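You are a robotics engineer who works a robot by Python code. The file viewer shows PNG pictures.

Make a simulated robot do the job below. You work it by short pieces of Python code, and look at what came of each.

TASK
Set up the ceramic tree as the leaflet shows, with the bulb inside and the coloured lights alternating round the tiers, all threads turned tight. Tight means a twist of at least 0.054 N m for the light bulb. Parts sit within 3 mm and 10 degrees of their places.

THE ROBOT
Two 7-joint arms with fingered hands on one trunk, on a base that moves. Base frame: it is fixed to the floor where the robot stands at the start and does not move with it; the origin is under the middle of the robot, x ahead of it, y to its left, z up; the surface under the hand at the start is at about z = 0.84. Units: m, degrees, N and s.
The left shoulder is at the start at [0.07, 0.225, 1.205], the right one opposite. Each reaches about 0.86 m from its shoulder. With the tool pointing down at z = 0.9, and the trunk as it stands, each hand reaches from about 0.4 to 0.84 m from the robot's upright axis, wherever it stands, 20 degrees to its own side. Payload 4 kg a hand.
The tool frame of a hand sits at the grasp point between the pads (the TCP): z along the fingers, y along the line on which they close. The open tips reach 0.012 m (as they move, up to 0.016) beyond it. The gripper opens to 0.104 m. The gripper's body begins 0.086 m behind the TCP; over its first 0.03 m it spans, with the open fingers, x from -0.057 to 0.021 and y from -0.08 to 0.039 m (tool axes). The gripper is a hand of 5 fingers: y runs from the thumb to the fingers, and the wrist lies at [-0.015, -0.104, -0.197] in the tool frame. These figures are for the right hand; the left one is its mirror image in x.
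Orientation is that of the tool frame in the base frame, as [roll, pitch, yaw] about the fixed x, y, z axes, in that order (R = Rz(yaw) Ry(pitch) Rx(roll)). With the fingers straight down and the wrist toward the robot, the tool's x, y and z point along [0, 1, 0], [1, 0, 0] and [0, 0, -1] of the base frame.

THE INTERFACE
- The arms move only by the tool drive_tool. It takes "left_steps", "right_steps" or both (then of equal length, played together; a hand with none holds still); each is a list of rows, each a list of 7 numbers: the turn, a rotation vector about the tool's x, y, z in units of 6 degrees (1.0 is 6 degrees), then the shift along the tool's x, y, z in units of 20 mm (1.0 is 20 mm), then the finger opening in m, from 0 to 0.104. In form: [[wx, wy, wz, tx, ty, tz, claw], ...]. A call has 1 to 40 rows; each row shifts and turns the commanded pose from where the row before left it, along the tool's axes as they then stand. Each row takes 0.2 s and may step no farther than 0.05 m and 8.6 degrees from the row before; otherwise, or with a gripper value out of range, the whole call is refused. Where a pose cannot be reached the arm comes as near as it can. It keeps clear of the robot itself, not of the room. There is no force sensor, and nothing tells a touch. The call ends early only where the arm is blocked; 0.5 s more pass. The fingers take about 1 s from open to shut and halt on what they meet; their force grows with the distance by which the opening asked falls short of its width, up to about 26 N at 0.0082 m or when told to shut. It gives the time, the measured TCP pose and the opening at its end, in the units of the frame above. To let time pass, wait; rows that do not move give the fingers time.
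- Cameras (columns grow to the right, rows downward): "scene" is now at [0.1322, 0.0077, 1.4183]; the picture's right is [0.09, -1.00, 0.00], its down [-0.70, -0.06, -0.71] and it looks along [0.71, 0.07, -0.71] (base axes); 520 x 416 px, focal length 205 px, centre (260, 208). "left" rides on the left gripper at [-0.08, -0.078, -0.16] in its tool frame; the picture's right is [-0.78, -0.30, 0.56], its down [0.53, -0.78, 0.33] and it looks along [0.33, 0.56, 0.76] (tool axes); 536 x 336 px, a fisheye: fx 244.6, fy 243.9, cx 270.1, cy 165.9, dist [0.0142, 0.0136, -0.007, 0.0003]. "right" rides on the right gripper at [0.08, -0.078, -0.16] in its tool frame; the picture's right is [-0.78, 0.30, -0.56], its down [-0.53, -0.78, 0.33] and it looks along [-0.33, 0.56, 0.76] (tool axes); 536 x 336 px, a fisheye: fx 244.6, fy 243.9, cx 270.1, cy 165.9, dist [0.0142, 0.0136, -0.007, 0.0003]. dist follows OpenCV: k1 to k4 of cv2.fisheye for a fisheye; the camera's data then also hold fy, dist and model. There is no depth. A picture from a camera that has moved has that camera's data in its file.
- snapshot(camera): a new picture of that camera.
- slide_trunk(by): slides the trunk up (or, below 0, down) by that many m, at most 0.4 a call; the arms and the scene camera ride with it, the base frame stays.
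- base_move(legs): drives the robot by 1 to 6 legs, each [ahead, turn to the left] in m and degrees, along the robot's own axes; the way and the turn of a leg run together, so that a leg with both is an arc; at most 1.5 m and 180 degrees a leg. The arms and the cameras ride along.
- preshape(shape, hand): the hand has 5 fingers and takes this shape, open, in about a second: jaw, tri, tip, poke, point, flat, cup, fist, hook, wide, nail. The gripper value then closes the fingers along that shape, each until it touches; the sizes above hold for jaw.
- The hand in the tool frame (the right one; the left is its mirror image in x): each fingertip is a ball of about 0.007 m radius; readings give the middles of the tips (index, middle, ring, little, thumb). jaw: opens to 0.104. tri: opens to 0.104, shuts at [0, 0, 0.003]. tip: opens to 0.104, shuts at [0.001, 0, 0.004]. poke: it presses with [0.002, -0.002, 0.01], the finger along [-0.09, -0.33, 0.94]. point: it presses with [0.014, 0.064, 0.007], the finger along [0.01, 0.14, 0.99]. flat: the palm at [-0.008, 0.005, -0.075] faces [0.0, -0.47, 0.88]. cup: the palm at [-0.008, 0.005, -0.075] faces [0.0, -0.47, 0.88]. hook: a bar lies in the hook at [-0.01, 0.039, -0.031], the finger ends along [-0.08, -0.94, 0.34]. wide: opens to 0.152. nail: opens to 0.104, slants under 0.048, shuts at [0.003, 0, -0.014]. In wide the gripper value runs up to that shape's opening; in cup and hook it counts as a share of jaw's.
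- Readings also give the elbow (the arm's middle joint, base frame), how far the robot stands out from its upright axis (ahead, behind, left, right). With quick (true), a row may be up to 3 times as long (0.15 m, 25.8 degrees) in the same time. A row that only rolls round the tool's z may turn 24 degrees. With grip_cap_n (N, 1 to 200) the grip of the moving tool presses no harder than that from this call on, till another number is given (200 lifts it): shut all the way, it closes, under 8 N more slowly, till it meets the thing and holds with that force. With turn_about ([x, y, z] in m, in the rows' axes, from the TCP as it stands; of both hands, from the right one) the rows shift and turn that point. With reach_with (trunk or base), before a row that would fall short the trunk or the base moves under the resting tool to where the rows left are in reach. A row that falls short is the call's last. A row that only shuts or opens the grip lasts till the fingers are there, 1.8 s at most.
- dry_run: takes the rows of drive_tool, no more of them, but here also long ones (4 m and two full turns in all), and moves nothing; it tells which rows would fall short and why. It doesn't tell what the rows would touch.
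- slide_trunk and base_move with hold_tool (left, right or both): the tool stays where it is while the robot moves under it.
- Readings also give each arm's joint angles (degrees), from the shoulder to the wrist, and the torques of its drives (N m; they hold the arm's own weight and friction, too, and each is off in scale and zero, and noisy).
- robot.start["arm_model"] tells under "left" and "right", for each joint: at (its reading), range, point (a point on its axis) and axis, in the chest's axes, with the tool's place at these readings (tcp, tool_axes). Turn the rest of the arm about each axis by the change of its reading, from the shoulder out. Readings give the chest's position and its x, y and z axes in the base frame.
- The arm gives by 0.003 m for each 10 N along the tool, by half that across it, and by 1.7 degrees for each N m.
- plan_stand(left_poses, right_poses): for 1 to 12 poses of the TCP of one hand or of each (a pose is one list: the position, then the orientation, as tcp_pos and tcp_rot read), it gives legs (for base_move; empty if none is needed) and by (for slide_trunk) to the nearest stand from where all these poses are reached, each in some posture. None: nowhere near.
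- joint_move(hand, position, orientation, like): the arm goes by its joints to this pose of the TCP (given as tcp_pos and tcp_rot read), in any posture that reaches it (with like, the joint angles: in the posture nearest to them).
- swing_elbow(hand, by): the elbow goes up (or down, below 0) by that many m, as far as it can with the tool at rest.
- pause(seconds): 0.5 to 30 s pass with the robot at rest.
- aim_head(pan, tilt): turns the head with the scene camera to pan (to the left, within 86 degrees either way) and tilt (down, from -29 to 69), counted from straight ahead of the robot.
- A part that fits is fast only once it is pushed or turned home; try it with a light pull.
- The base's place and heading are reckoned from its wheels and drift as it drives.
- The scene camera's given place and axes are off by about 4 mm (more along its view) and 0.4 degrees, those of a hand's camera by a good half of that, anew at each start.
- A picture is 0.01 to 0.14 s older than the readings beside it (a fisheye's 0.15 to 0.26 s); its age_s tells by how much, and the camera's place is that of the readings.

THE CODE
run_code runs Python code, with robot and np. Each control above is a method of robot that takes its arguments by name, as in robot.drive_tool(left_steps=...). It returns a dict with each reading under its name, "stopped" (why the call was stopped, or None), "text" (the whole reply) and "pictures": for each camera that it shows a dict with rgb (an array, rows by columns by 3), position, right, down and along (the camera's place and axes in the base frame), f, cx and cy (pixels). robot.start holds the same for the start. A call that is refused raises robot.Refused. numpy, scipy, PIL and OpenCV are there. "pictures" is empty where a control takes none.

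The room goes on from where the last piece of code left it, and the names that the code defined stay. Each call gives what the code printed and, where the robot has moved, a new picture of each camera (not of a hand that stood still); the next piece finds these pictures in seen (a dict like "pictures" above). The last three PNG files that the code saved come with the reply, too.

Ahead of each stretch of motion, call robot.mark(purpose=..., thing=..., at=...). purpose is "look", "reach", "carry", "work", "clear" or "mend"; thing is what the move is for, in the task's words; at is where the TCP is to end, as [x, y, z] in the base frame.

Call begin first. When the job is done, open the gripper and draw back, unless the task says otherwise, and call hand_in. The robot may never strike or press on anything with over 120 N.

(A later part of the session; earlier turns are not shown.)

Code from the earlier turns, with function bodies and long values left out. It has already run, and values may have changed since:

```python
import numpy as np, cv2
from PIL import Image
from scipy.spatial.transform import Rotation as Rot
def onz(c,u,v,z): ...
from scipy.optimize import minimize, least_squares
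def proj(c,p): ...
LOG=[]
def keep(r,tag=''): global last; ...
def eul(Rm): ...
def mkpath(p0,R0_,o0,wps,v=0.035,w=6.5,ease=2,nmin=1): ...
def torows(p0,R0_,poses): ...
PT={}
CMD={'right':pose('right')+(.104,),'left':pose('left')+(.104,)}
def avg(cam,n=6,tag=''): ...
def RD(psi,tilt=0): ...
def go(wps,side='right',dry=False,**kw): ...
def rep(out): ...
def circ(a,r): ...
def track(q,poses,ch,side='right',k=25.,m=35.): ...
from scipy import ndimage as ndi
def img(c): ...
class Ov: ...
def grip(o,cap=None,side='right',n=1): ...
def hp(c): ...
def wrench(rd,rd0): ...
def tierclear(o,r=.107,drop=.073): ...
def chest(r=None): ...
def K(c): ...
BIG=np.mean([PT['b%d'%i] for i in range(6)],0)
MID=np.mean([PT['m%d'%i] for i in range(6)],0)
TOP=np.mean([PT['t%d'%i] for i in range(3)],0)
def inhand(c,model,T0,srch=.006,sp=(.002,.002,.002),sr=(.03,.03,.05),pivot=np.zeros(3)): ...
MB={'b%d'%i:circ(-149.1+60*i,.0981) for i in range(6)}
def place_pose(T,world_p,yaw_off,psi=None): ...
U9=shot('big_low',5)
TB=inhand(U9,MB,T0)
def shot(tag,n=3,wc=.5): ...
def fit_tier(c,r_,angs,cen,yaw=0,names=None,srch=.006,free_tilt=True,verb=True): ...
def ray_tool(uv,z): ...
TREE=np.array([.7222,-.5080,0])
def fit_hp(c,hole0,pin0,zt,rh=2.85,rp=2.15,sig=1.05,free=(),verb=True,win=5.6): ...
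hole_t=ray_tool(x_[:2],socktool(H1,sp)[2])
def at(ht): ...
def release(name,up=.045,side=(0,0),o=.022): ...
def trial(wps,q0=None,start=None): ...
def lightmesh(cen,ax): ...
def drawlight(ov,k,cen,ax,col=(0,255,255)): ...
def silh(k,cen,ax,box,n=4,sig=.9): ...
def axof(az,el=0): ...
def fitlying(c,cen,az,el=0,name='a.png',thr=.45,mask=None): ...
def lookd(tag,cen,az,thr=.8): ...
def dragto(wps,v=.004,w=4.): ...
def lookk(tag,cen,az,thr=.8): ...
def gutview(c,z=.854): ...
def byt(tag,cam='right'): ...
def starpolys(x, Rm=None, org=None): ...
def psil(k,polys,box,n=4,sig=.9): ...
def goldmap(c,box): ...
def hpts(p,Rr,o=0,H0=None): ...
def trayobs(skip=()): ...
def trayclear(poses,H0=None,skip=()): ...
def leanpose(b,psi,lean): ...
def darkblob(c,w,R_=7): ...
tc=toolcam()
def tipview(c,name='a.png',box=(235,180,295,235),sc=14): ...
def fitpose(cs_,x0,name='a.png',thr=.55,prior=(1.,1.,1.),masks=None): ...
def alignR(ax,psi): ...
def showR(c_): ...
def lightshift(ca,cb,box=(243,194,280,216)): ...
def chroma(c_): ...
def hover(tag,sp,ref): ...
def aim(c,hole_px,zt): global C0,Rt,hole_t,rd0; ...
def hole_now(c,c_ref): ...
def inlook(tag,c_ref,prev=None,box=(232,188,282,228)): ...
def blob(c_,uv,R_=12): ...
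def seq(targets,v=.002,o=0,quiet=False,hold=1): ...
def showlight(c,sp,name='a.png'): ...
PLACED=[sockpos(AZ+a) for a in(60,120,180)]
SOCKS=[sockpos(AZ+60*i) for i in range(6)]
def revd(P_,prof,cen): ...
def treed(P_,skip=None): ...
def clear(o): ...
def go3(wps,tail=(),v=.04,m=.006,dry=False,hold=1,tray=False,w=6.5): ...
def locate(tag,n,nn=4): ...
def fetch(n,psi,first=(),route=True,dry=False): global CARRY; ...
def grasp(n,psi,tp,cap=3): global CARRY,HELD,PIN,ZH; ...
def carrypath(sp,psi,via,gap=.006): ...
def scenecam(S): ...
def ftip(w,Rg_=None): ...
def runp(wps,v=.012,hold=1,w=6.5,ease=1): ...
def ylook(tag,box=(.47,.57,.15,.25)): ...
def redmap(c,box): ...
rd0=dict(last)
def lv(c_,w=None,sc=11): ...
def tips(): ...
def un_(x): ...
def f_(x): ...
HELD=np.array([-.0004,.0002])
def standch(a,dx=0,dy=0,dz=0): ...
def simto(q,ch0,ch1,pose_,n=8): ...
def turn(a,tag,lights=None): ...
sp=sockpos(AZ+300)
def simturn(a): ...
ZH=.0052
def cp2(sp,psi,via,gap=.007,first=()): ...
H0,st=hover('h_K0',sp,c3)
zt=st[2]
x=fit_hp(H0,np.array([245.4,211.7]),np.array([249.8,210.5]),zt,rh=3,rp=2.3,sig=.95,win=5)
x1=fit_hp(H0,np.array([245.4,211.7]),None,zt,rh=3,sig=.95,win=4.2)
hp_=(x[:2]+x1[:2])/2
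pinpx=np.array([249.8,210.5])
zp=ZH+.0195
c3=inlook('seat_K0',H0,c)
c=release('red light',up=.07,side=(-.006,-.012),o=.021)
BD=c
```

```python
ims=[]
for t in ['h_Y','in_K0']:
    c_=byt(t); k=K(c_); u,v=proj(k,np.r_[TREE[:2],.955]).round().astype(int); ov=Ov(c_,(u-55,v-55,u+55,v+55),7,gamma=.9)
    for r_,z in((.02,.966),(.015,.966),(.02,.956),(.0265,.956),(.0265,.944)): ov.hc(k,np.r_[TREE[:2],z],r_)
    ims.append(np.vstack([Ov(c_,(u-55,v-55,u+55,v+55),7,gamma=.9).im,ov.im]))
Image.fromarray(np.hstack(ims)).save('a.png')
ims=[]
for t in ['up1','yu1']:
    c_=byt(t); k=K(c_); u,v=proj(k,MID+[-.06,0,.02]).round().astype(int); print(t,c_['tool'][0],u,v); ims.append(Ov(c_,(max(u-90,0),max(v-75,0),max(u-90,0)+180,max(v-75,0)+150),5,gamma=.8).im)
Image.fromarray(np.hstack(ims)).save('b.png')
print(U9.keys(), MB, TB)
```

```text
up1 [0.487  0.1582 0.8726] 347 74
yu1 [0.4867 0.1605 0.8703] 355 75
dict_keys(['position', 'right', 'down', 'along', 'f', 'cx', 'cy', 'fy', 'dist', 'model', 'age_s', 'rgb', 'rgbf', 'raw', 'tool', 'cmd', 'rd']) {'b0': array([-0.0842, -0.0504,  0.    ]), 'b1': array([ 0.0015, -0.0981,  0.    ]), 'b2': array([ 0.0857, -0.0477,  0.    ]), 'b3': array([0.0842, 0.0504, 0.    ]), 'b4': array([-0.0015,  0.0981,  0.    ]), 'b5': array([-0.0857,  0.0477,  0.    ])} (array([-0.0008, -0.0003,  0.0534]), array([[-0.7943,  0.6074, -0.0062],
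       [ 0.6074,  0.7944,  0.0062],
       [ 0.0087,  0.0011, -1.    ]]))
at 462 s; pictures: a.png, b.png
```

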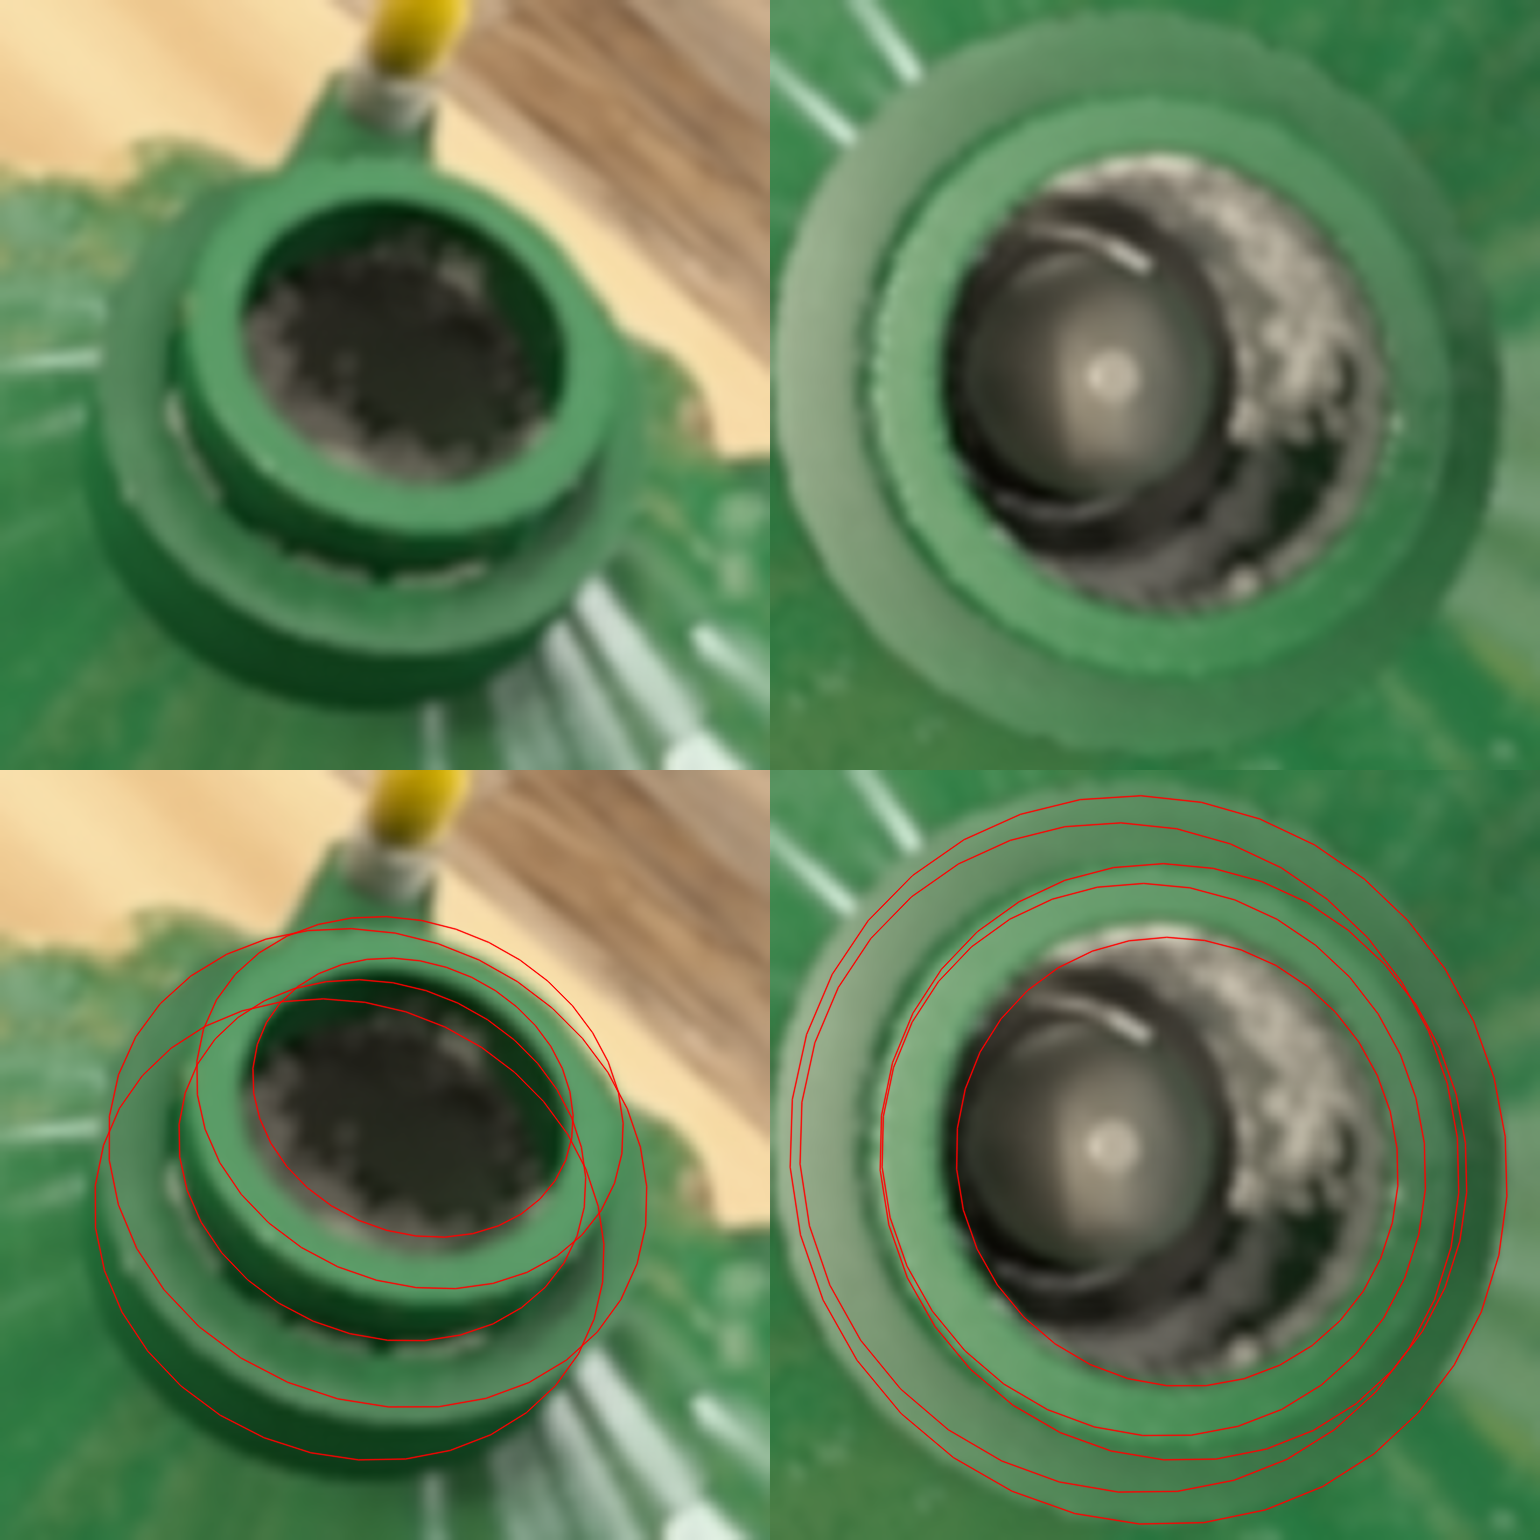

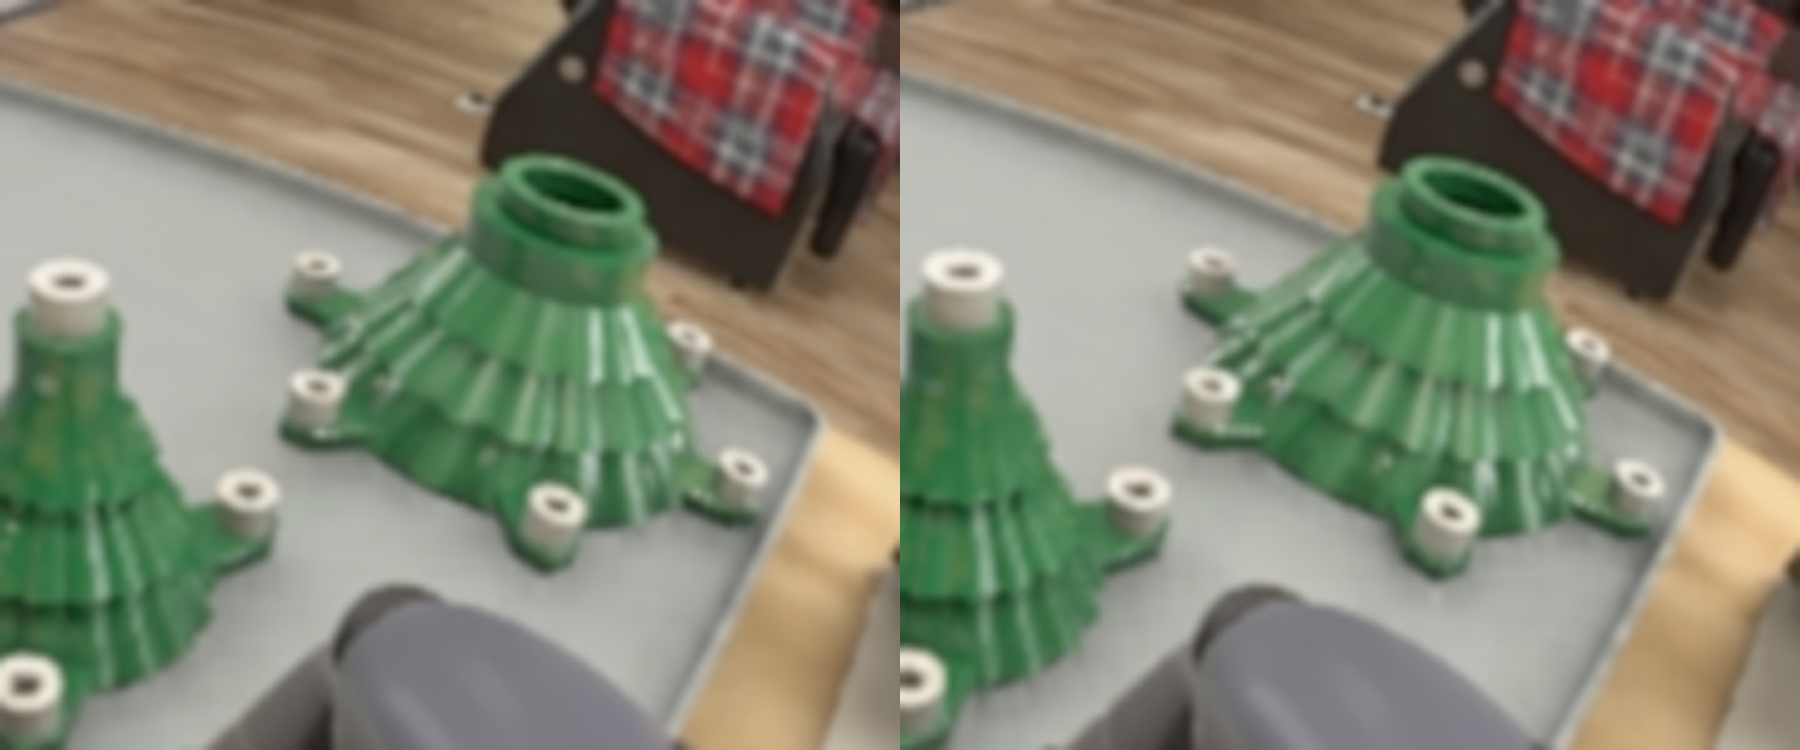

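```python
for t in ['pre_turn','turned','pre_big','big_open','big_closed','big_lift','big_above','big_low','big_down','big_press','big_press2','big_pull','big_set']:
    c_=byt(t); rd=c_.get('rd')
    if rd: print(t,rd['time'],rd['right_shape'],rd['right_opening'],c_['tool'][0].round(4),round(eul(c_['tool'][1])[2]-90,1),rd['robot x, y, heading'],(np.array(rd['right_fingertips'])[[0,1,4]]*1e3).round().tolist())
p0,R0_,_=CMD['right']; CARRY=np.zeros((0,4))
for ps in (-30,-20,-10,0,10,20,40):
    Rg=RD(ps); pg=np.r_[MID[:2],.912]
    P1=mkpath(p0,R0_,.022,[([.70,-.58,1.0],RD(14),.03),([.575,-.50,.99],RD(27),.04)]+[([.525,-.31,.965],RD(46),.05),([.518,-.05,.96],RD(46),.06),([.55,.15,.99],RD((46+ps)/2),.074),([.66,.22,.99],Rg,.074),(pg+[0,0,.05],Rg,.074),(pg,Rg,.074)],.04)
    o=track(last['right_joint angles'],P1,chest(),k=0); print(ps,rep(o[-16:]),o[-1]['pts'][3].round(3))
```

```text
pre_turn 140.5 tri 0.0731 [0.5607 0.2505 1.0199] 49.9 [0.0271, -0.1298, 44.7] [[9.0, 44.0, 4.0], [-9.0, 45.0, 4.0], [0.0, -44.0, 2.0]]
pre_big 148.5 tri 0.0756 [0.6949 0.432  0.9661] 51.9 [0.0242, -0.1293, 80.1] [[9.0, 46.0, 4.0], [-9.0, 45.0, 4.0], [-0.0, -47.0, 4.0]]
big_open 149.8 tri 0.0733 [0.6942 0.4322 0.9185] 51.9 [0.0242, -0.1293, 80.1] [[9.0, 46.0, 4.0], [-9.0, 45.0, 4.0], [-0.0, -45.0, 3.0]]
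big_closed 151.3 tri 0.0455 [0.6942 0.432  0.9185] 51.9 [0.0242, -0.1293, 80.1] [[8.0, 30.0, 4.0], [-9.0, 31.0, 4.0], [-0.0, -30.0, 3.0]]
big_lift 152.8 tri 0.0407 [0.6909 0.43   0.9584] 51.8 [0.0242, -0.1293, 80.1] [[8.0, 30.0, 4.0], [-9.0, 30.0, 4.0], [-0.0, -30.0, 3.0]]
big_above 168.8 tri 0.04 [ 0.7243 -0.5073  1.0347] 51.8 [0.0276, -0.1269, 44.6] [[9.0, 29.0, 4.0], [-8.0, 30.0, 5.0], [0.0, -29.0, 3.0]]
big_low 170.5 tri 0.0401 [ 0.7247 -0.5084  0.969 ] 50.9 [0.0276, -0.1269, 44.6] [[8.0, 28.0, 4.0], [-8.0, 30.0, 5.0], [1.0, -30.0, 3.0]]
big_down 172.2 tri 0.0406 [ 0.7247 -0.5075  0.9526] 50.9 [0.0276, -0.1269, 44.6] [[8.0, 28.0, 4.0], [-8.0, 30.0, 5.0], [-0.0, -31.0, 3.0]]
big_press 172.8 tri 0.0403 [ 0.724  -0.5071  0.9511] 50.9 [0.0276, -0.1269, 44.6] [[8.0, 28.0, 4.0], [-8.0, 30.0, 5.0], [-0.0, -31.0, 3.0]]
big_press2 173.7 tri 0.0408 [ 0.7237 -0.5074  0.9491] 50.9 [0.0276, -0.1269, 44.6] [[8.0, 28.0, 4.0], [-8.0, 30.0, 5.0], [-0.0, -31.0, 3.0]]
big_pull 175.1 tri 0.0401 [ 0.7243 -0.5077  0.9563] 50.9 [0.0276, -0.1269, 44.6] [[8.0, 28.0, 4.0], [-9.0, 31.0, 4.0], [-1.0, -30.0, 3.0]]
big_set 179.1 tri 0.0608 [ 0.7122 -0.5074  1.0164] 45.1 [0.0276, -0.1269, 44.6] [[9.0, 36.0, 3.0], [-8.0, 38.0, 3.0], [-0.0, -38.0, 3.0]]
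-30 elb 41 fore 48 wr 78 cam 177 hand 60 tree 200 | err 16 44:73 -0:62 -68:-59 10:129 18:26 -106:-74 77:102 step 14 [ 0.448 -0.011  1.202]
-20 elb 41 fore 35 wr 78 cam 178 hand 59 tree 200 | err 0 41:70 -0:73 -69:-61 8:133 21:26 -102:-65 73:96 step 11 [ 0.447 -0.01   1.203]
-10 elb 40 fore 12 wr 65 cam 179 hand 57 tree 200 | err 0 38:67 11:82 -71:-62 31:135 22:27 -98:-55 72:89 step 11 [ 0.482 -0.064  1.176]
0 elb 40 fore -5 wr 53 cam 174 hand 56 tree 200 | err 0 36:66 16:89 -73:-63 40:137 22:28 -93:-49 71:83 step 12 [ 0.495 -0.092  1.168]
10 elb 40 fore -21 wr 35 cam 159 hand 53 tree 200 | err 0 36:65 20:90 -73:-64 45:137 21:28 -89:-48 66:77 step 11 [ 0.505 -0.113  1.164]
20 elb 40 fore -31 wr 20 cam 142 hand 52 tree 200 | err 0 36:64 23:90 -73:-64 49:137 21:33 -85:-48 56:75 step 10 [ 0.512 -0.13   1.163]
40 elb 40 fore -39 wr 0 cam 105 hand 49 tree 200 | err 0 36:65 27:90 -73:-65 49:137 21:46 -77:-48 31:75 step 10 [ 0.521 -0.151  1.167]
at 462 s; pictures: none, as the robot has not moved
```

```python
ps=-15; Rg=RD(ps); pg=np.r_[MID[:2],.912]
wps=[([.70,-.57,1.0],RD(16),.03),([.575,-.49,.99],RD(29),.04),([.525,-.31,.97],RD(46),.05),([.515,-.05,.97],RD(42),.06),([.54,.15,.99],RD(14),.074),([.65,.21,.99],RD(-10),.074),(pg+[0,0,.048],Rg,.074)]
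o=go3(wps,dry=True); o2=track(o[-1]['q'],mkpath(*wps[-1],[(pg,Rg,.074)],.012),chest(),k=0); print(rep(o2))
for pe in (15,75):
    back=[(pg+[0,0,.04],Rg,0),([.70,.205,1.012],RD(-13),0),([.60,.21,1.015],RD(0),0),([.505,.13,1.01],RD(25),0),([.495,-.05,.995],RD(48),0),([.503,-.31,.995],RD(52),0),([.57,-.485,1.035],RD(35 if pe==15 else 60),0),([TREE[0],TREE[1],1.06],RD(pe),0),([TREE[0],TREE[1],1.02],RD(pe),0)]
    P2=mkpath(pg,Rg,0,back,.04); o3=track(o2[-1]['q'],P2,chest(),k=0); print(pe,len(P2),rep(o3),'tier',round(1e3*min(tierclear(x,.083,.064) for x in o3)),o3[-1]['q'].round())
```

```text
33 rows every row is in reach | elb 42 fore 32 wr 76 cam 120 hand 66 tree 36 | err 0 33:67 12:133 -111:-60 36:140 -7:26 -101:30 74:120 step 12
elb 89 fore 22 wr 72 cam 193 hand 69 tree 200 | err 0 66:67 7:12 -61:-60 24:36 20:21 -80:-71 84:84 step 3
15 33 elb 41 fore 22 wr 72 cam 80 hand 70 tree 43 | err 7 19:68 9:139 -108:-60 28:143 -20:30 -103:24 69:124 step 12 tier 42 [ 36. 118. -90.  83.  -8.  17. 121.]
75 33 elb 41 fore 22 wr 72 cam 181 hand 70 tree 43 | err 8 18:68 9:138 -107:-60 28:143 -26:30 -103:78 69:99 step 15 tier 42 [  62.  100. -100.   44.  -19.   75.   74.]
at 462 s; pictures: scene
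```

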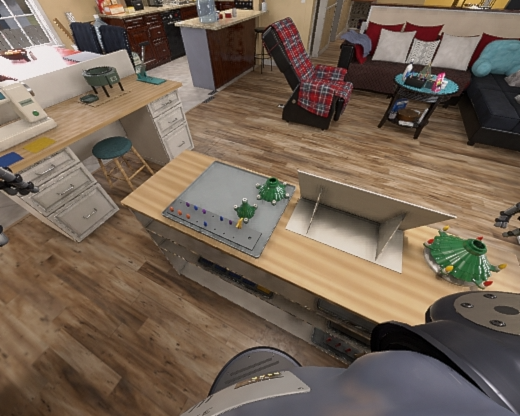

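```python
robot.mark(purpose='reach',thing='middle tier',at=[float(x) for x in pg])
r=go3(wps); c=shot('pre_mid',6)
MA=[210.9+60*i for i in range(6)]
x=fit_tier(c,.0731,MA,MID,free_tilt=False); print('mid in tool',(c['tool'][1].T@(x[:3]-c['tool'][0])*1e3).round(1))
k=K(c); ov=Ov(c,(130,80,370,320),4,gamma=.8)
for a in MA: ov.hc(k,x[:3]+circ(a+np.degrees(x[5]),.0731),.0072)
for r_,z in((.02,.9255),(.0155,.9255),(.0265,.9155),(.0265,.902)): ov.hc(k,np.r_[x[:2],z],r_)
Image.fromarray(ov.im).save('a.png')
```

```text
33 rows every row is in reach | elb 42 fore 32 wr 76 cam 120 hand 66 tree 36 | err 0 33:67 12:133 -111:-60 36:140 -7:26 -101:30 74:120 step 12
t 468.7  pos [0.7447 0.1913 0.9603] err [-1.3  0.1  0.3] open 0.073 q [66.5, 12.4, -58.1, 37.9, 18.9, -81.0, 83.4]
tier [0, 3, 4, 5] centre [0.7473 0.1924 0.8656] rot [-0.02 -0.    0.04] rms 0.12
mid in tool [ 2.2  2.3 94.7]
at 469 s; pictures: scene, right, a.png
```

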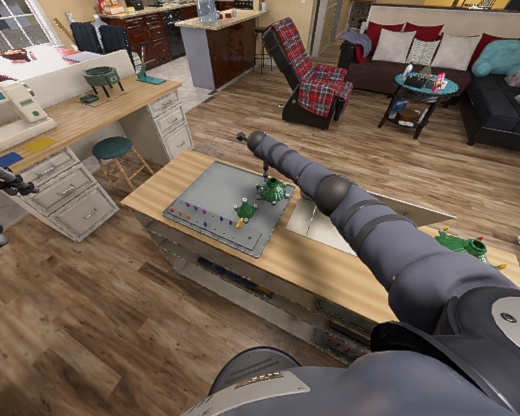

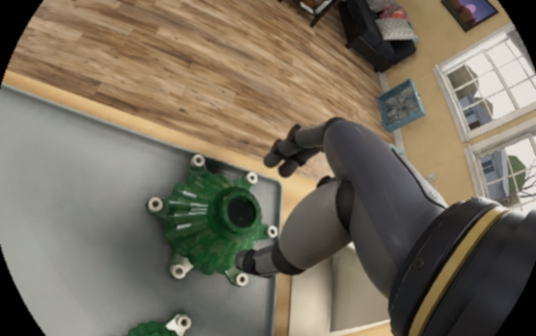

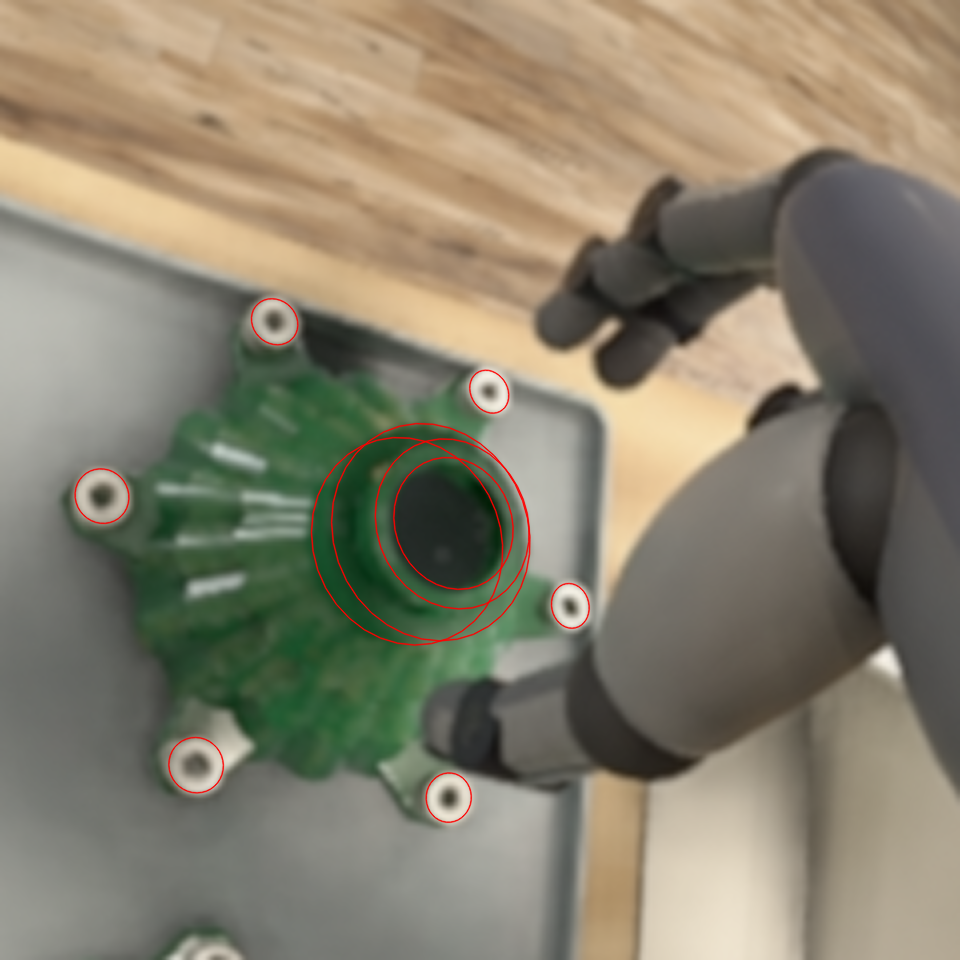

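```python
ov=Ov(c,(200,175,280,250),11,gamma=.6)
for r_,z in((.02,.9255),(.0155,.9255),(.0265,.9155),(.0265,.902)): ov.hc(k,np.r_[x[:2],z],r_)
Image.fromarray(np.hstack([Ov(c,(200,175,280,250),11,gamma=.6).im,ov.im])).save('b.png')
MID=x[:3].copy(); MM={'m%d'%i:circ(a+np.degrees(x[5]),.0731) for i,a in enumerate(MA)}
d=MID[:2]-c['tool'][0][:2]; tgt=np.r_[CMD['right'][0][:2]+d,.912]
go3([(tgt,Rg,.074)],v=.014); c=shot('mid_open',6); M0=dict(last)
x=fit_tier(c,.0731,MA,MID,free_tilt=False); e=c['tool'][1].T@(x[:3]-c['tool'][0]); print('mid in tool',(e*1e3).round(1))
Image.fromarray(Ov(c,(130,80,370,320),4,gamma=.7).im).save('a.png')
```

```text
7 rows every row is in reach | elb 89 fore 23 wr 73 cam 195 hand 71 tree 200 | err 0 66:67 6:12 -59:-58 21:36 18:19 -80:-70 83:83 step 4
t 470.1  pos [0.749  0.1922 0.9123] err [ 0.3 -0.5  0.3] open 0.073 q [65.9, 6.6, -58.3, 23.3, 17.3, -70.7, 83.3]
tier [0, 3, 4, 5] centre [0.7469 0.1913 0.8639] rot [-0.06 -0.03 -0.17] rms 0.28
mid in tool [-1.  -1.1 48.7]
at 470 s; pictures: scene, right, b.png, a.png
```

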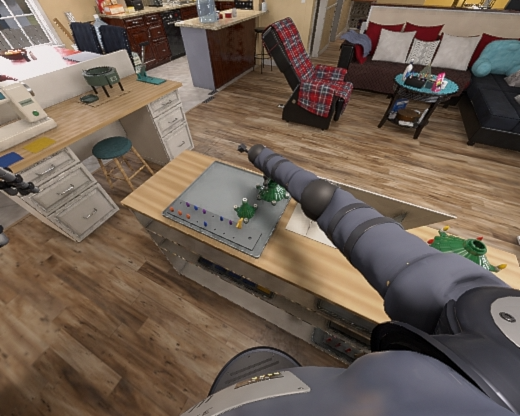

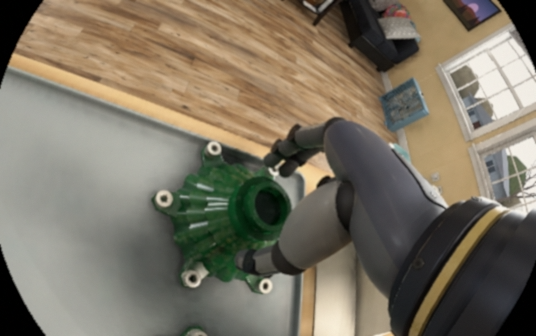

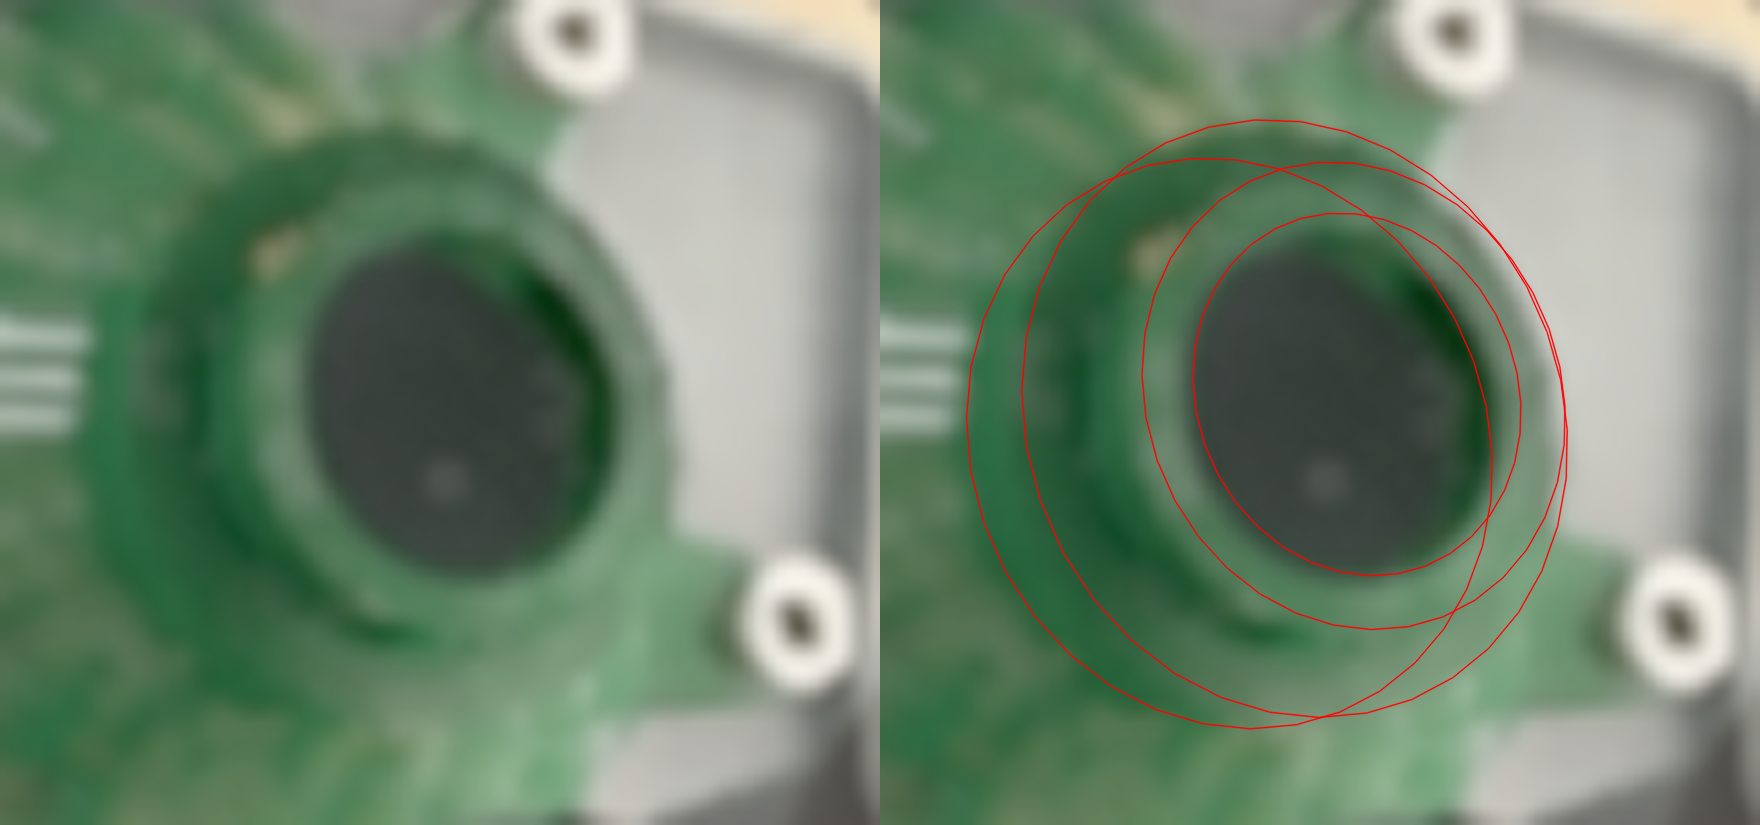

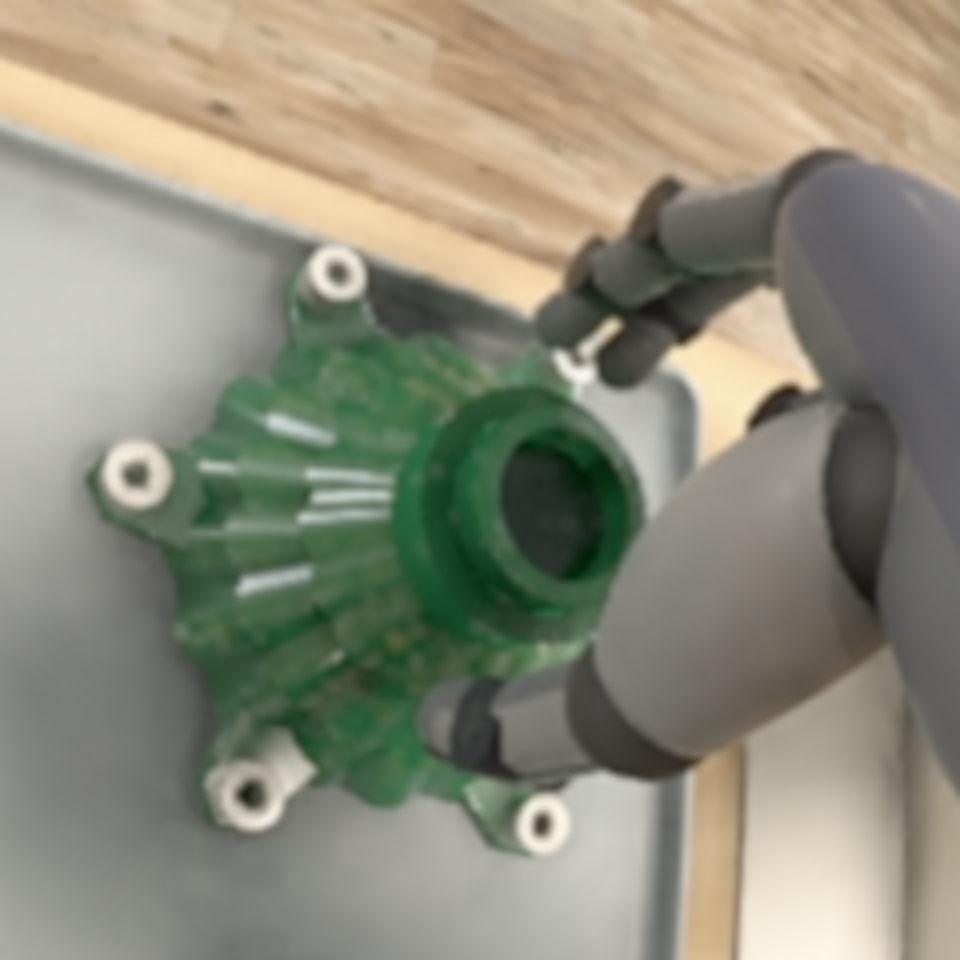

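```python
grip(0,cap=200); c=shot('mid_closed',6); T0m=(c['tool'][1].T@(np.r_[x[:2],.8656]-c['tool'][0]),c['tool'][1].T); TM=inhand(c,MM,T0m); print(TM[0]*1e3)
robot.mark(purpose='carry',thing='middle tier',at=[float(TREE[0]),float(TREE[1]),1.02])
go([(CMD['right'][0]+[-.002,.002,.035],Rg,0)],v=.013); c2=shot('mid_lift',6); TM=inhand(c2,MM,TM); print(TM[0]*1e3,eul(c2['tool'][1]@TM[1]),(np.array(last['right_fingertips'])[[0,1,4]]*1e3).round(1).tolist())
def drawmid(ov,T):
    for n_,p_ in MM.items():
        P_=np.array([T[0]+T[1]@(p_+circ(a,.0072)) for a in range(0,361,20)]); ov.line(tc,P_,(255,0,0))
ims=[]
for c_ in (c,c2): ov=Ov(c_,(130,120,330,310),4,gamma=.7); drawmid(ov,TM); ims.append(ov.im)
Image.fromarray(np.hstack(ims)).save('a.png')
```

```text
t 472.0 open 0.0414 tips [[9.2, 28.3, 4.7], [-9.1, 29.3, 4.8], [0.2, -30.6, 3.2]] 
inhand ['m0', 'm3', 'm4', 'm5'] shift [ 0.8 -0.6 -0.3] rot [-0.64 -1.04  0.68] rms 0.11
[-1.0797 -1.1787 47.0025]
t 473.5 stopped None pos [0.7458 0.1947 0.9486] err mm [-0.9  0.   1.6] deg [-0.  -0.1 -0.1] open 0.0408 q [67.0, 10.8, -60.2, 33.6, 20.1, -78.0, 83.9]
inhand ['m0', 'm3', 'm4', 'm5'] shift [-0.1 -0.1  0.1] rot [ 0.02 -0.49 -0.88] rms 0.07
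[-1.5643 -1.2413 47.1237] [-1.5505 -0.3035  0.2479] [[10.4, 27.6, 3.7], [-9.1, 29.3, 4.8], [-1.4, -31.2, 2.9]]
at 474 s; pictures: scene, right, a.png
```

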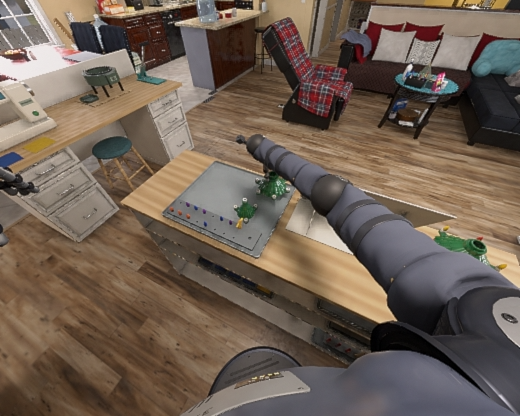

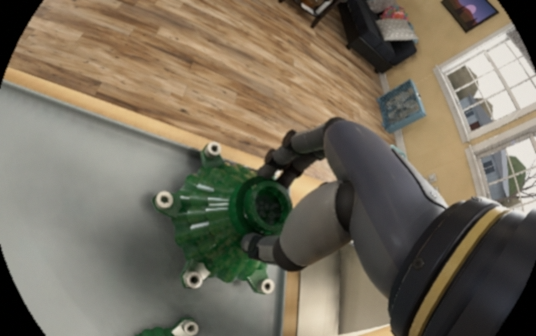

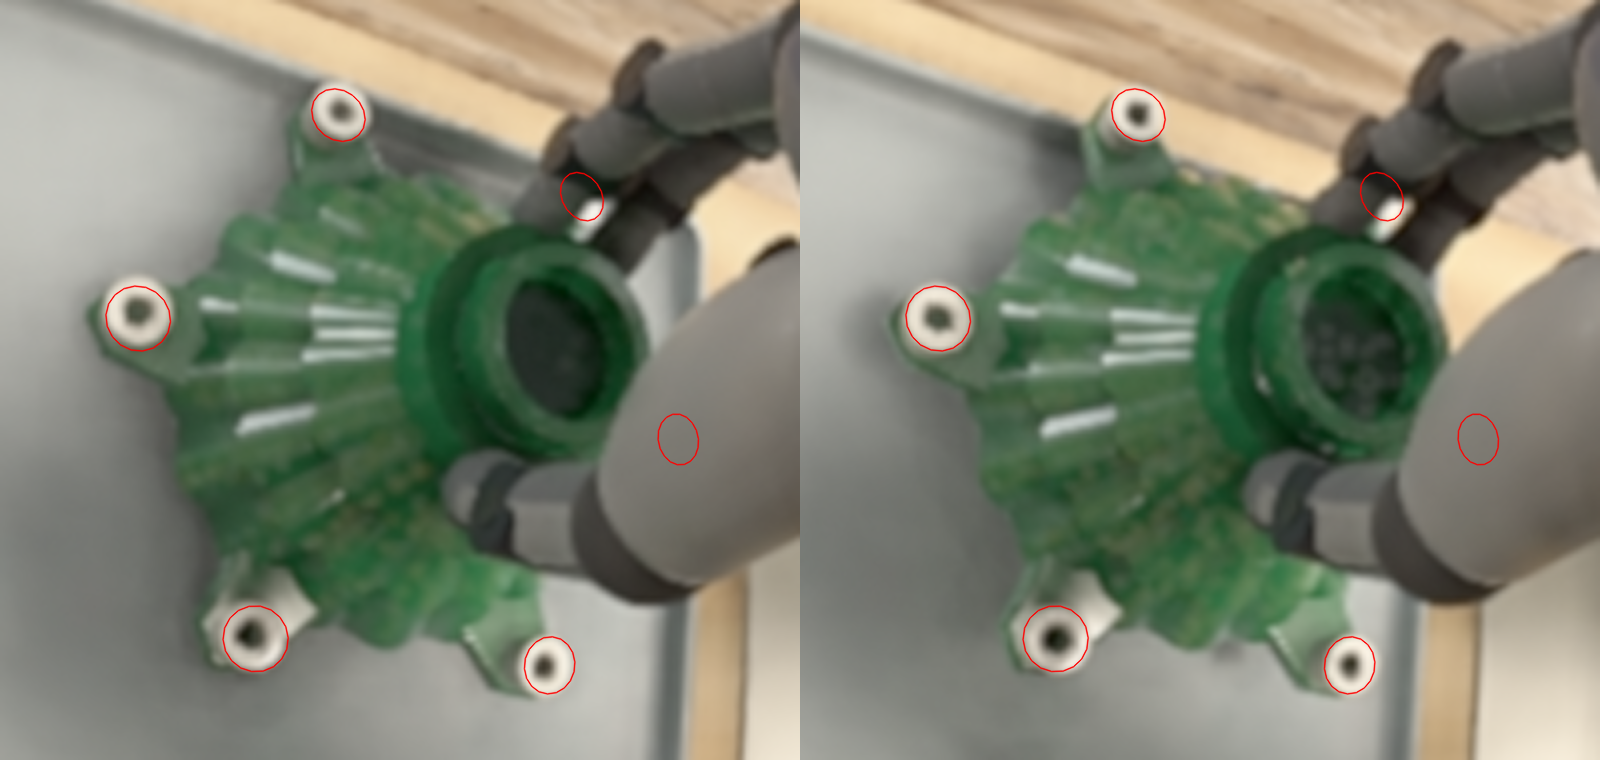

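```python
YAWM=30.0
pa,Ra=place_pose(TM,[TREE[0],TREE[1],.997],YAWM); print(pa,eul(Ra))
CARRY=np.array([np.r_[TM[0]+TM[1]@(circ(a,r_)+[0,0,-.015]),.006] for a in range(0,360,20) for r_ in(.03,.055,.077)]); SKIP=None
back=[([.715,.203,1.005],RD(-14),0),([.61,.21,1.018],RD(0),0),([.515,.13,1.005],RD(25),0),([.503,-.05,.98],RD(48),0),([.513,-.31,.98],RD(52),0),([.555,-.46,1.025],RD(38),0),([.66,-.505,1.062],RD(21),0),(pa+[0,0,.012],Ra,0)]
o=go3(back,tail=[((pa,Ra,0),.006)],dry=True,v=.037); print('tier',[round(1e3*tierclear(x,.083,.066)) for x in o]); print([round(1e3*clear(x)['tree']) for x in o][-14:])
apex=PT['apex']; print('apex gap',[round((x['p'][2]-.068-.932)*1e3) for x in o if np.linalg.norm(x['p'][:2]-apex[:2])<.1])
```

```text
[ 0.7238 -0.5072  1.0441] [-179.3547   -1.4611  104.6939]
37 rows every row is in reach | elb 42 fore 33 wr 80 cam 98 hand 72 tree 13 | err 0 28:68 11:138 -108:-60 35:141 -15:28 -102:22 68:119 step 12
tier [47, 50, 55, 62, 74, 88, 98, 104, 108, 108, 83, 63, 49, 42, 45, 57, 77, 89, 66, 50, 41, 42, 51, 68, 89, 97, 92, 82, 73, 68, 66, 67, 68, 68, 68, 68, 68]
[55, 35, 27, 34, 36, 24, 29, 27, 24, 24, 20, 16, 13, 13]
apex gap [13, 17, 18, 16, 13]
at 474 s; pictures: scene
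```

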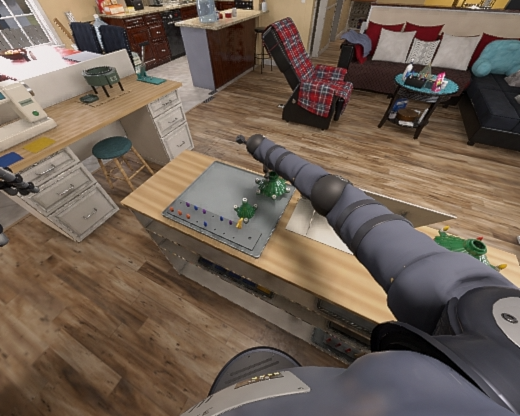

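```python
back[0]=([.72,.203,1.01],RD(-14),0); back[1]=([.61,.21,1.022],RD(0),0); back[2]=([.515,.13,1.008],RD(25),0)
r=go3(back,tail=[((pa,Ra,0),.006)],v=.037); MH=shot('mid_above',8); S=avg('scene',4,'mid_above'); TM=inhand(MH,MM,TM); print(TM[0]*1e3)
k=K(MH); ov=Ov(MH,(80,80,380,336),4,gamma=.8); drawmid(ov,TM)
for s_ in SOCKS: drawlight(ov,k,s_+[0,0,.0095],np.array([0,0,1.]))
Image.fromarray(ov.im).save('a.png')
```

```text
37 rows every row is in reach | elb 42 fore 33 wr 80 cam 98 hand 70 tree 13 | err 0 27:68 11:138 -108:-59 34:141 -15:28 -102:22 68:120 step 12
t 481.4  pos [ 0.7226 -0.5068  1.0445] err [-1.2  0.4  0.4] open 0.0389 q [27.4, 120.2, -85.6, 83.3, 4.1, 20.5, 114.3]
inhand ['m0', 'm3', 'm4', 'm5'] shift [-3.7  0.9  0.5] rot [1.58 2.46 3.84] rms 0.05
[-3.0761 -1.6738 47.6035]
at 481 s; pictures: scene, right, a.png
```

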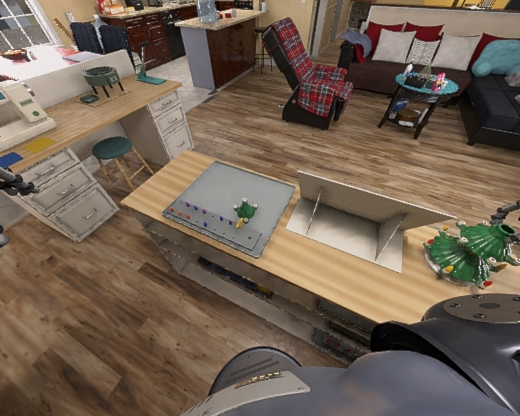

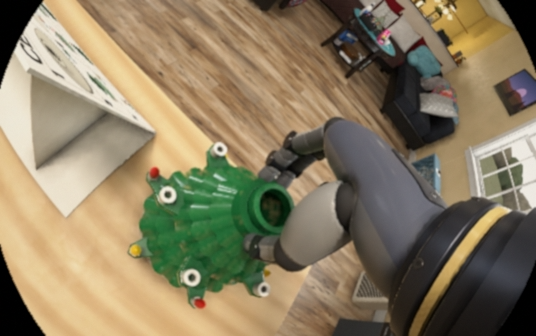

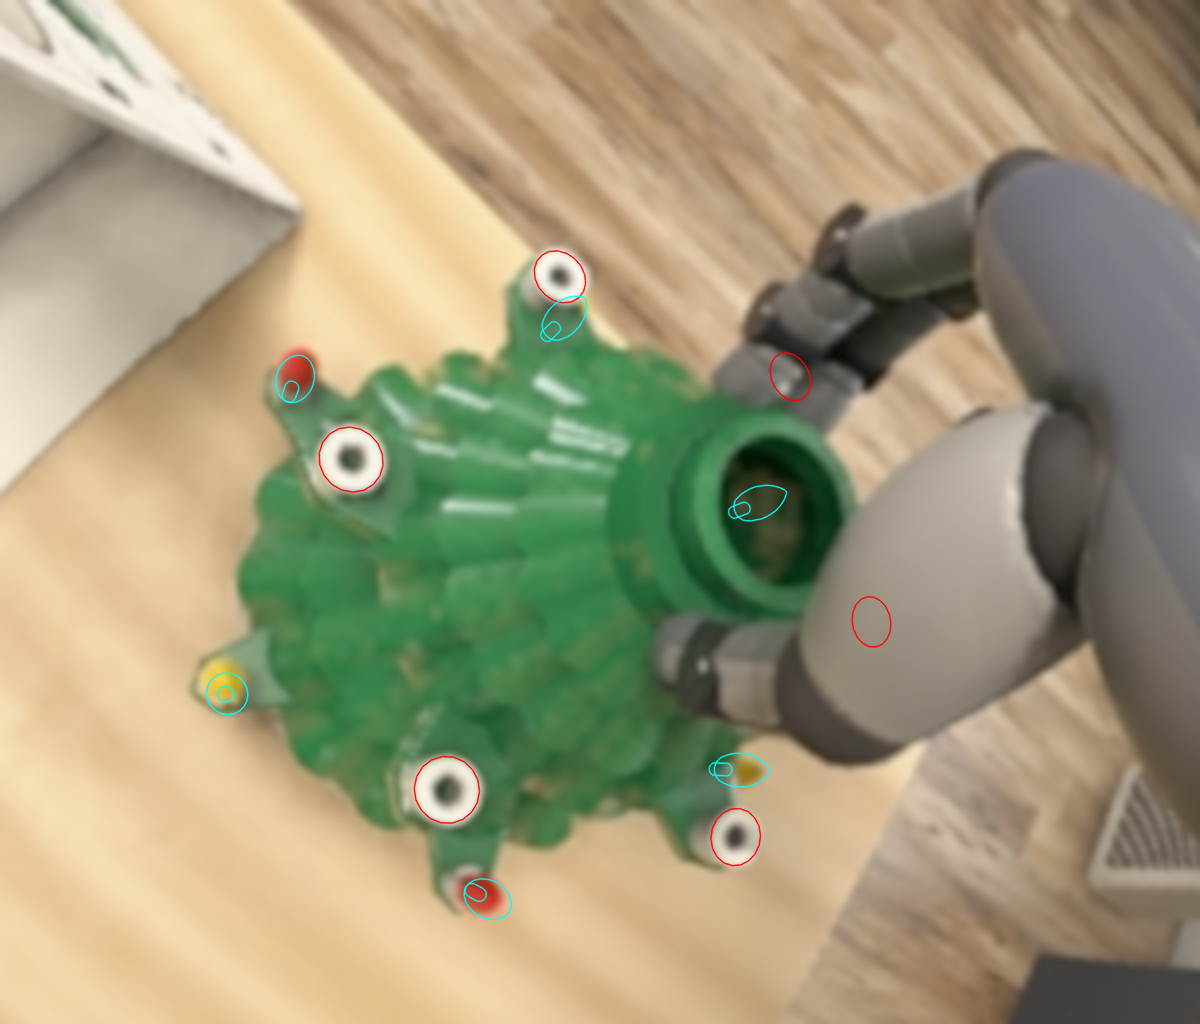

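```python
c=shot('mid_above2',8); TM2=inhand(c,MM,TM); print((np.array(last['right_fingertips'])[[0,1,4]]*1e3).round(1).tolist())
def lightcent(c,p,col,R_=9):
    k=K(c); uv=proj(k,p); x0,y0=int(uv[0])-R_,int(uv[1])-R_
    if x0<0 or y0<0 or x0+2*R_>=536 or y0+2*R_>=336: return None
    w=cv2.resize(img(c)[y0:y0+2*R_+1,x0:x0+2*R_+1].astype(np.float32),None,fx=4,fy=4,interpolation=cv2.INTER_CUBIC); r,g,b=w[...,0],w[...,1],w[...,2]; s=r+g+b+20
    m={'r':(r-g)/s-.08,'y':np.minimum((g-b)/s-.13,(r-g)/s+.12),'o':(r-b)/s-.22,'b':(b-r)/s-.03,'p':((r+b)/2-g)/s-.02}[col]; m=np.clip(m/(.6*m.max()),0,1); lab,nn=ndi.label(m>.1); i=lab[np.unravel_index(cv2.GaussianBlur(m,(0,0),6).argmax(),m.shape)]; m=m*(lab==i)
    cy,cx=ndi.center_of_mass(m); return np.array([x0+(cx+.5)/4-.5,y0+(cy+.5)/4-.5])
BCOL='yryryr'
def bigshift(c,idx,verb=True,dz=.0105):
    k=K(c); P_=np.array([SOCKS[i]+[0,0,dz] for i in idx]); uv=np.array([lightcent(c,p_,BCOL[i]) for p_,i in zip(P_,idx)]); cen=np.r_[TREE[:2],0]
    f=lambda x:np.r_[((proj(k,(P_-cen)@Rot.from_rotvec([0,0,x[3]]).as_matrix().T+cen+x[:3])-uv)/.3).ravel(),x[2]/.001,x[3]/.008]
    s=least_squares(f,np.zeros(4),x_scale=.001)
    if verb: print('big shift',(s.x[:3]*1e3).round(1),'yaw',np.degrees(s.x[3]).round(2),'res px',(s.fun[:-2]*.3).round(1),'each',[((onz(k,*q,p_[2])-p_)[:2]*1e3).round(1).tolist() for q,p_ in zip(uv,P_)])
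    return s.x
bigshift(c,[1,2,3]); bigshift(MH,[1,2,3])
dY=[l['c'] for l in LOG if l['tag']=='done' and l['cam']=='right'][-2]
bigshift(dY,[0,1,2,3,4]); bigshift(dY,[1,2,3]); bigshift(BD,[0,1,2,4,5]); bigshift(byt('h_Y'),[1,2,3]); bigshift(byt('h_Y'),[0,1,2,3])
```

```text
inhand ['m0', 'm3', 'm4', 'm5'] shift [-0.1  0.1  0. ] rot [0.1  0.14 0.  ] rms 0.04
[[8.0, 26.8, 4.2], [-8.6, 29.7, 3.7], [-1.4, -31.2, 2.9]]
big shift [ 0.9  1.5 -0.3] yaw -0.95 res px [ 0.  -0.1 -0.2  0.3  0.2 -0.2] each [[2.3, 1.3], [2.1, 2.9], [-0.3, 3.0]]
big shift [ 0.9  1.5 -0.3] yaw -0.95 res px [ 0.  -0.1 -0.2  0.3  0.2 -0.2] each [[2.3, 1.3], [2.1, 2.9], [-0.3, 3.0]]
big shift [-1.6  0.5 -0.8] yaw -0.3 res px [-0.1 -0.1  0.2  0.3 -0.3 -0.1 -0.2 -0.1  0.4 -0.1] each [[-2.1, -0.5], [-1.3, 0.5], [-1.3, 0.4], [-1.9, 0.9], [-2.8, 1.0]]
big shift [-1.6  0.5 -0.3] yaw -0.2 res px [ 0.1  0.1 -0.3 -0.   0.2 -0.1] each [[-1.3, 0.5], [-1.3, 0.4], [-1.9, 0.9]]
big shift [ 0.7  1.4 -1.3] yaw -1.23 res px [-0.  -0.4  0.   0.3 -0.1  0.1  0.1 -0.2  0.1  0.2] each [[0.9, -1.1], [2.9, 1.1], [2.3, 2.9], [-1.7, 1.9], [-0.8, 0.0]]
big shift [-1.  -0.1  0.2] yaw 0.34 res px [ 0.3  0.1 -0.3  0.1  0.  -0.1] each [[-1.6, 0.3], [-1.1, -0.6], [-0.8, -0.6]]
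big shift [-1.  -0.1  0.1] yaw 0.31 res px [-0.  -0.2  0.3  0.2 -0.2  0.1 -0.  -0.1] each [[-1.3, 0.2], [-1.6, 0.3], [-1.1, -0.6], [-0.8, -0.6]]
at 481 s; pictures: none, as the robot has not moved
```

```python
TM=TM2; TC=np.array([TREE[0]+.0007,TREE[1]+.0013]); YAWM=28.9
def tierstate(c,T,model=None):
    if model is not None: T=inhand(c,model,T)
    p=c['tool'][0]+c['tool'][1]@T[0]; Rp=c['tool'][1]@T[1]; print('   part at',p.round(4),'rel',((p[:2]-TC)*1e3).round(1),'rot',eul(Rp).round(1),'F',wrench(last,rd0)[0]); return T,p,Rp
def rel_target(c,T,wp,yaw):
    pa,Ra=place_pose(T,wp,yaw); pm,Rm=c['tool']; pc,Rc,_=CMD['right']; return pc+(pa-pm),Ra@Rm.T@Rc
rd0=dict(last); tierstate(c,TM)
p1,R1_=rel_target(c,TM,[*TC,.993],YAWM); p2,_=rel_target(c,TM,[*TC,.9885],YAWM)
P1=mkpath(*CMD['right'],[(p1,R1_,0)],.003,1.8,ease=0); P1+=mkpath(p1,R1_,0,[(p2,R1_,0)],.003,ease=0); P1+=P1[-1:]
r=keep(robot.drive_tool(right_steps=torows(*CMD['right'][:2],P1))); CMD['right']=P1[-1]; print(r['time'],r['stopped'])
c=shot('mid_low',8); TM,p,Rp=tierstate(c,TM,MM); bs=bigshift(c,[1,2,3])
k=K(c); ov=Ov(c,(110,120,330,330),5,gamma=.8); drawmid(ov,TM); Image.fromarray(ov.im).save('a.png')
```

```text
part at [ 0.721  -0.5098  0.9967] rel [-1.9 -3.1] rot [ 2.8  0.9 26. ] F [0. 0. 0.]
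482.7 None
inhand ['m0', 'm3', 'm4', 'm5'] shift [ 0.7 -0.2  0. ] rot [-0.14  0.06  1.31] rms 0.05
   part at [ 0.7236 -0.5072  0.9882] rel [ 0.7 -0.5] rot [ 0.2  0.1 27.7] F [ 1.4  0.1 -0.7]
big shift [ 0.8  0.6 -0.9] yaw -0.99 res px [ 0.1 -0.1 -0.5  0.2  0.4 -0.2] each [[2.0, 0.5], [2.2, 2.0], [-0.6, 2.7]]
at 483 s; pictures: scene, right, a.png
```

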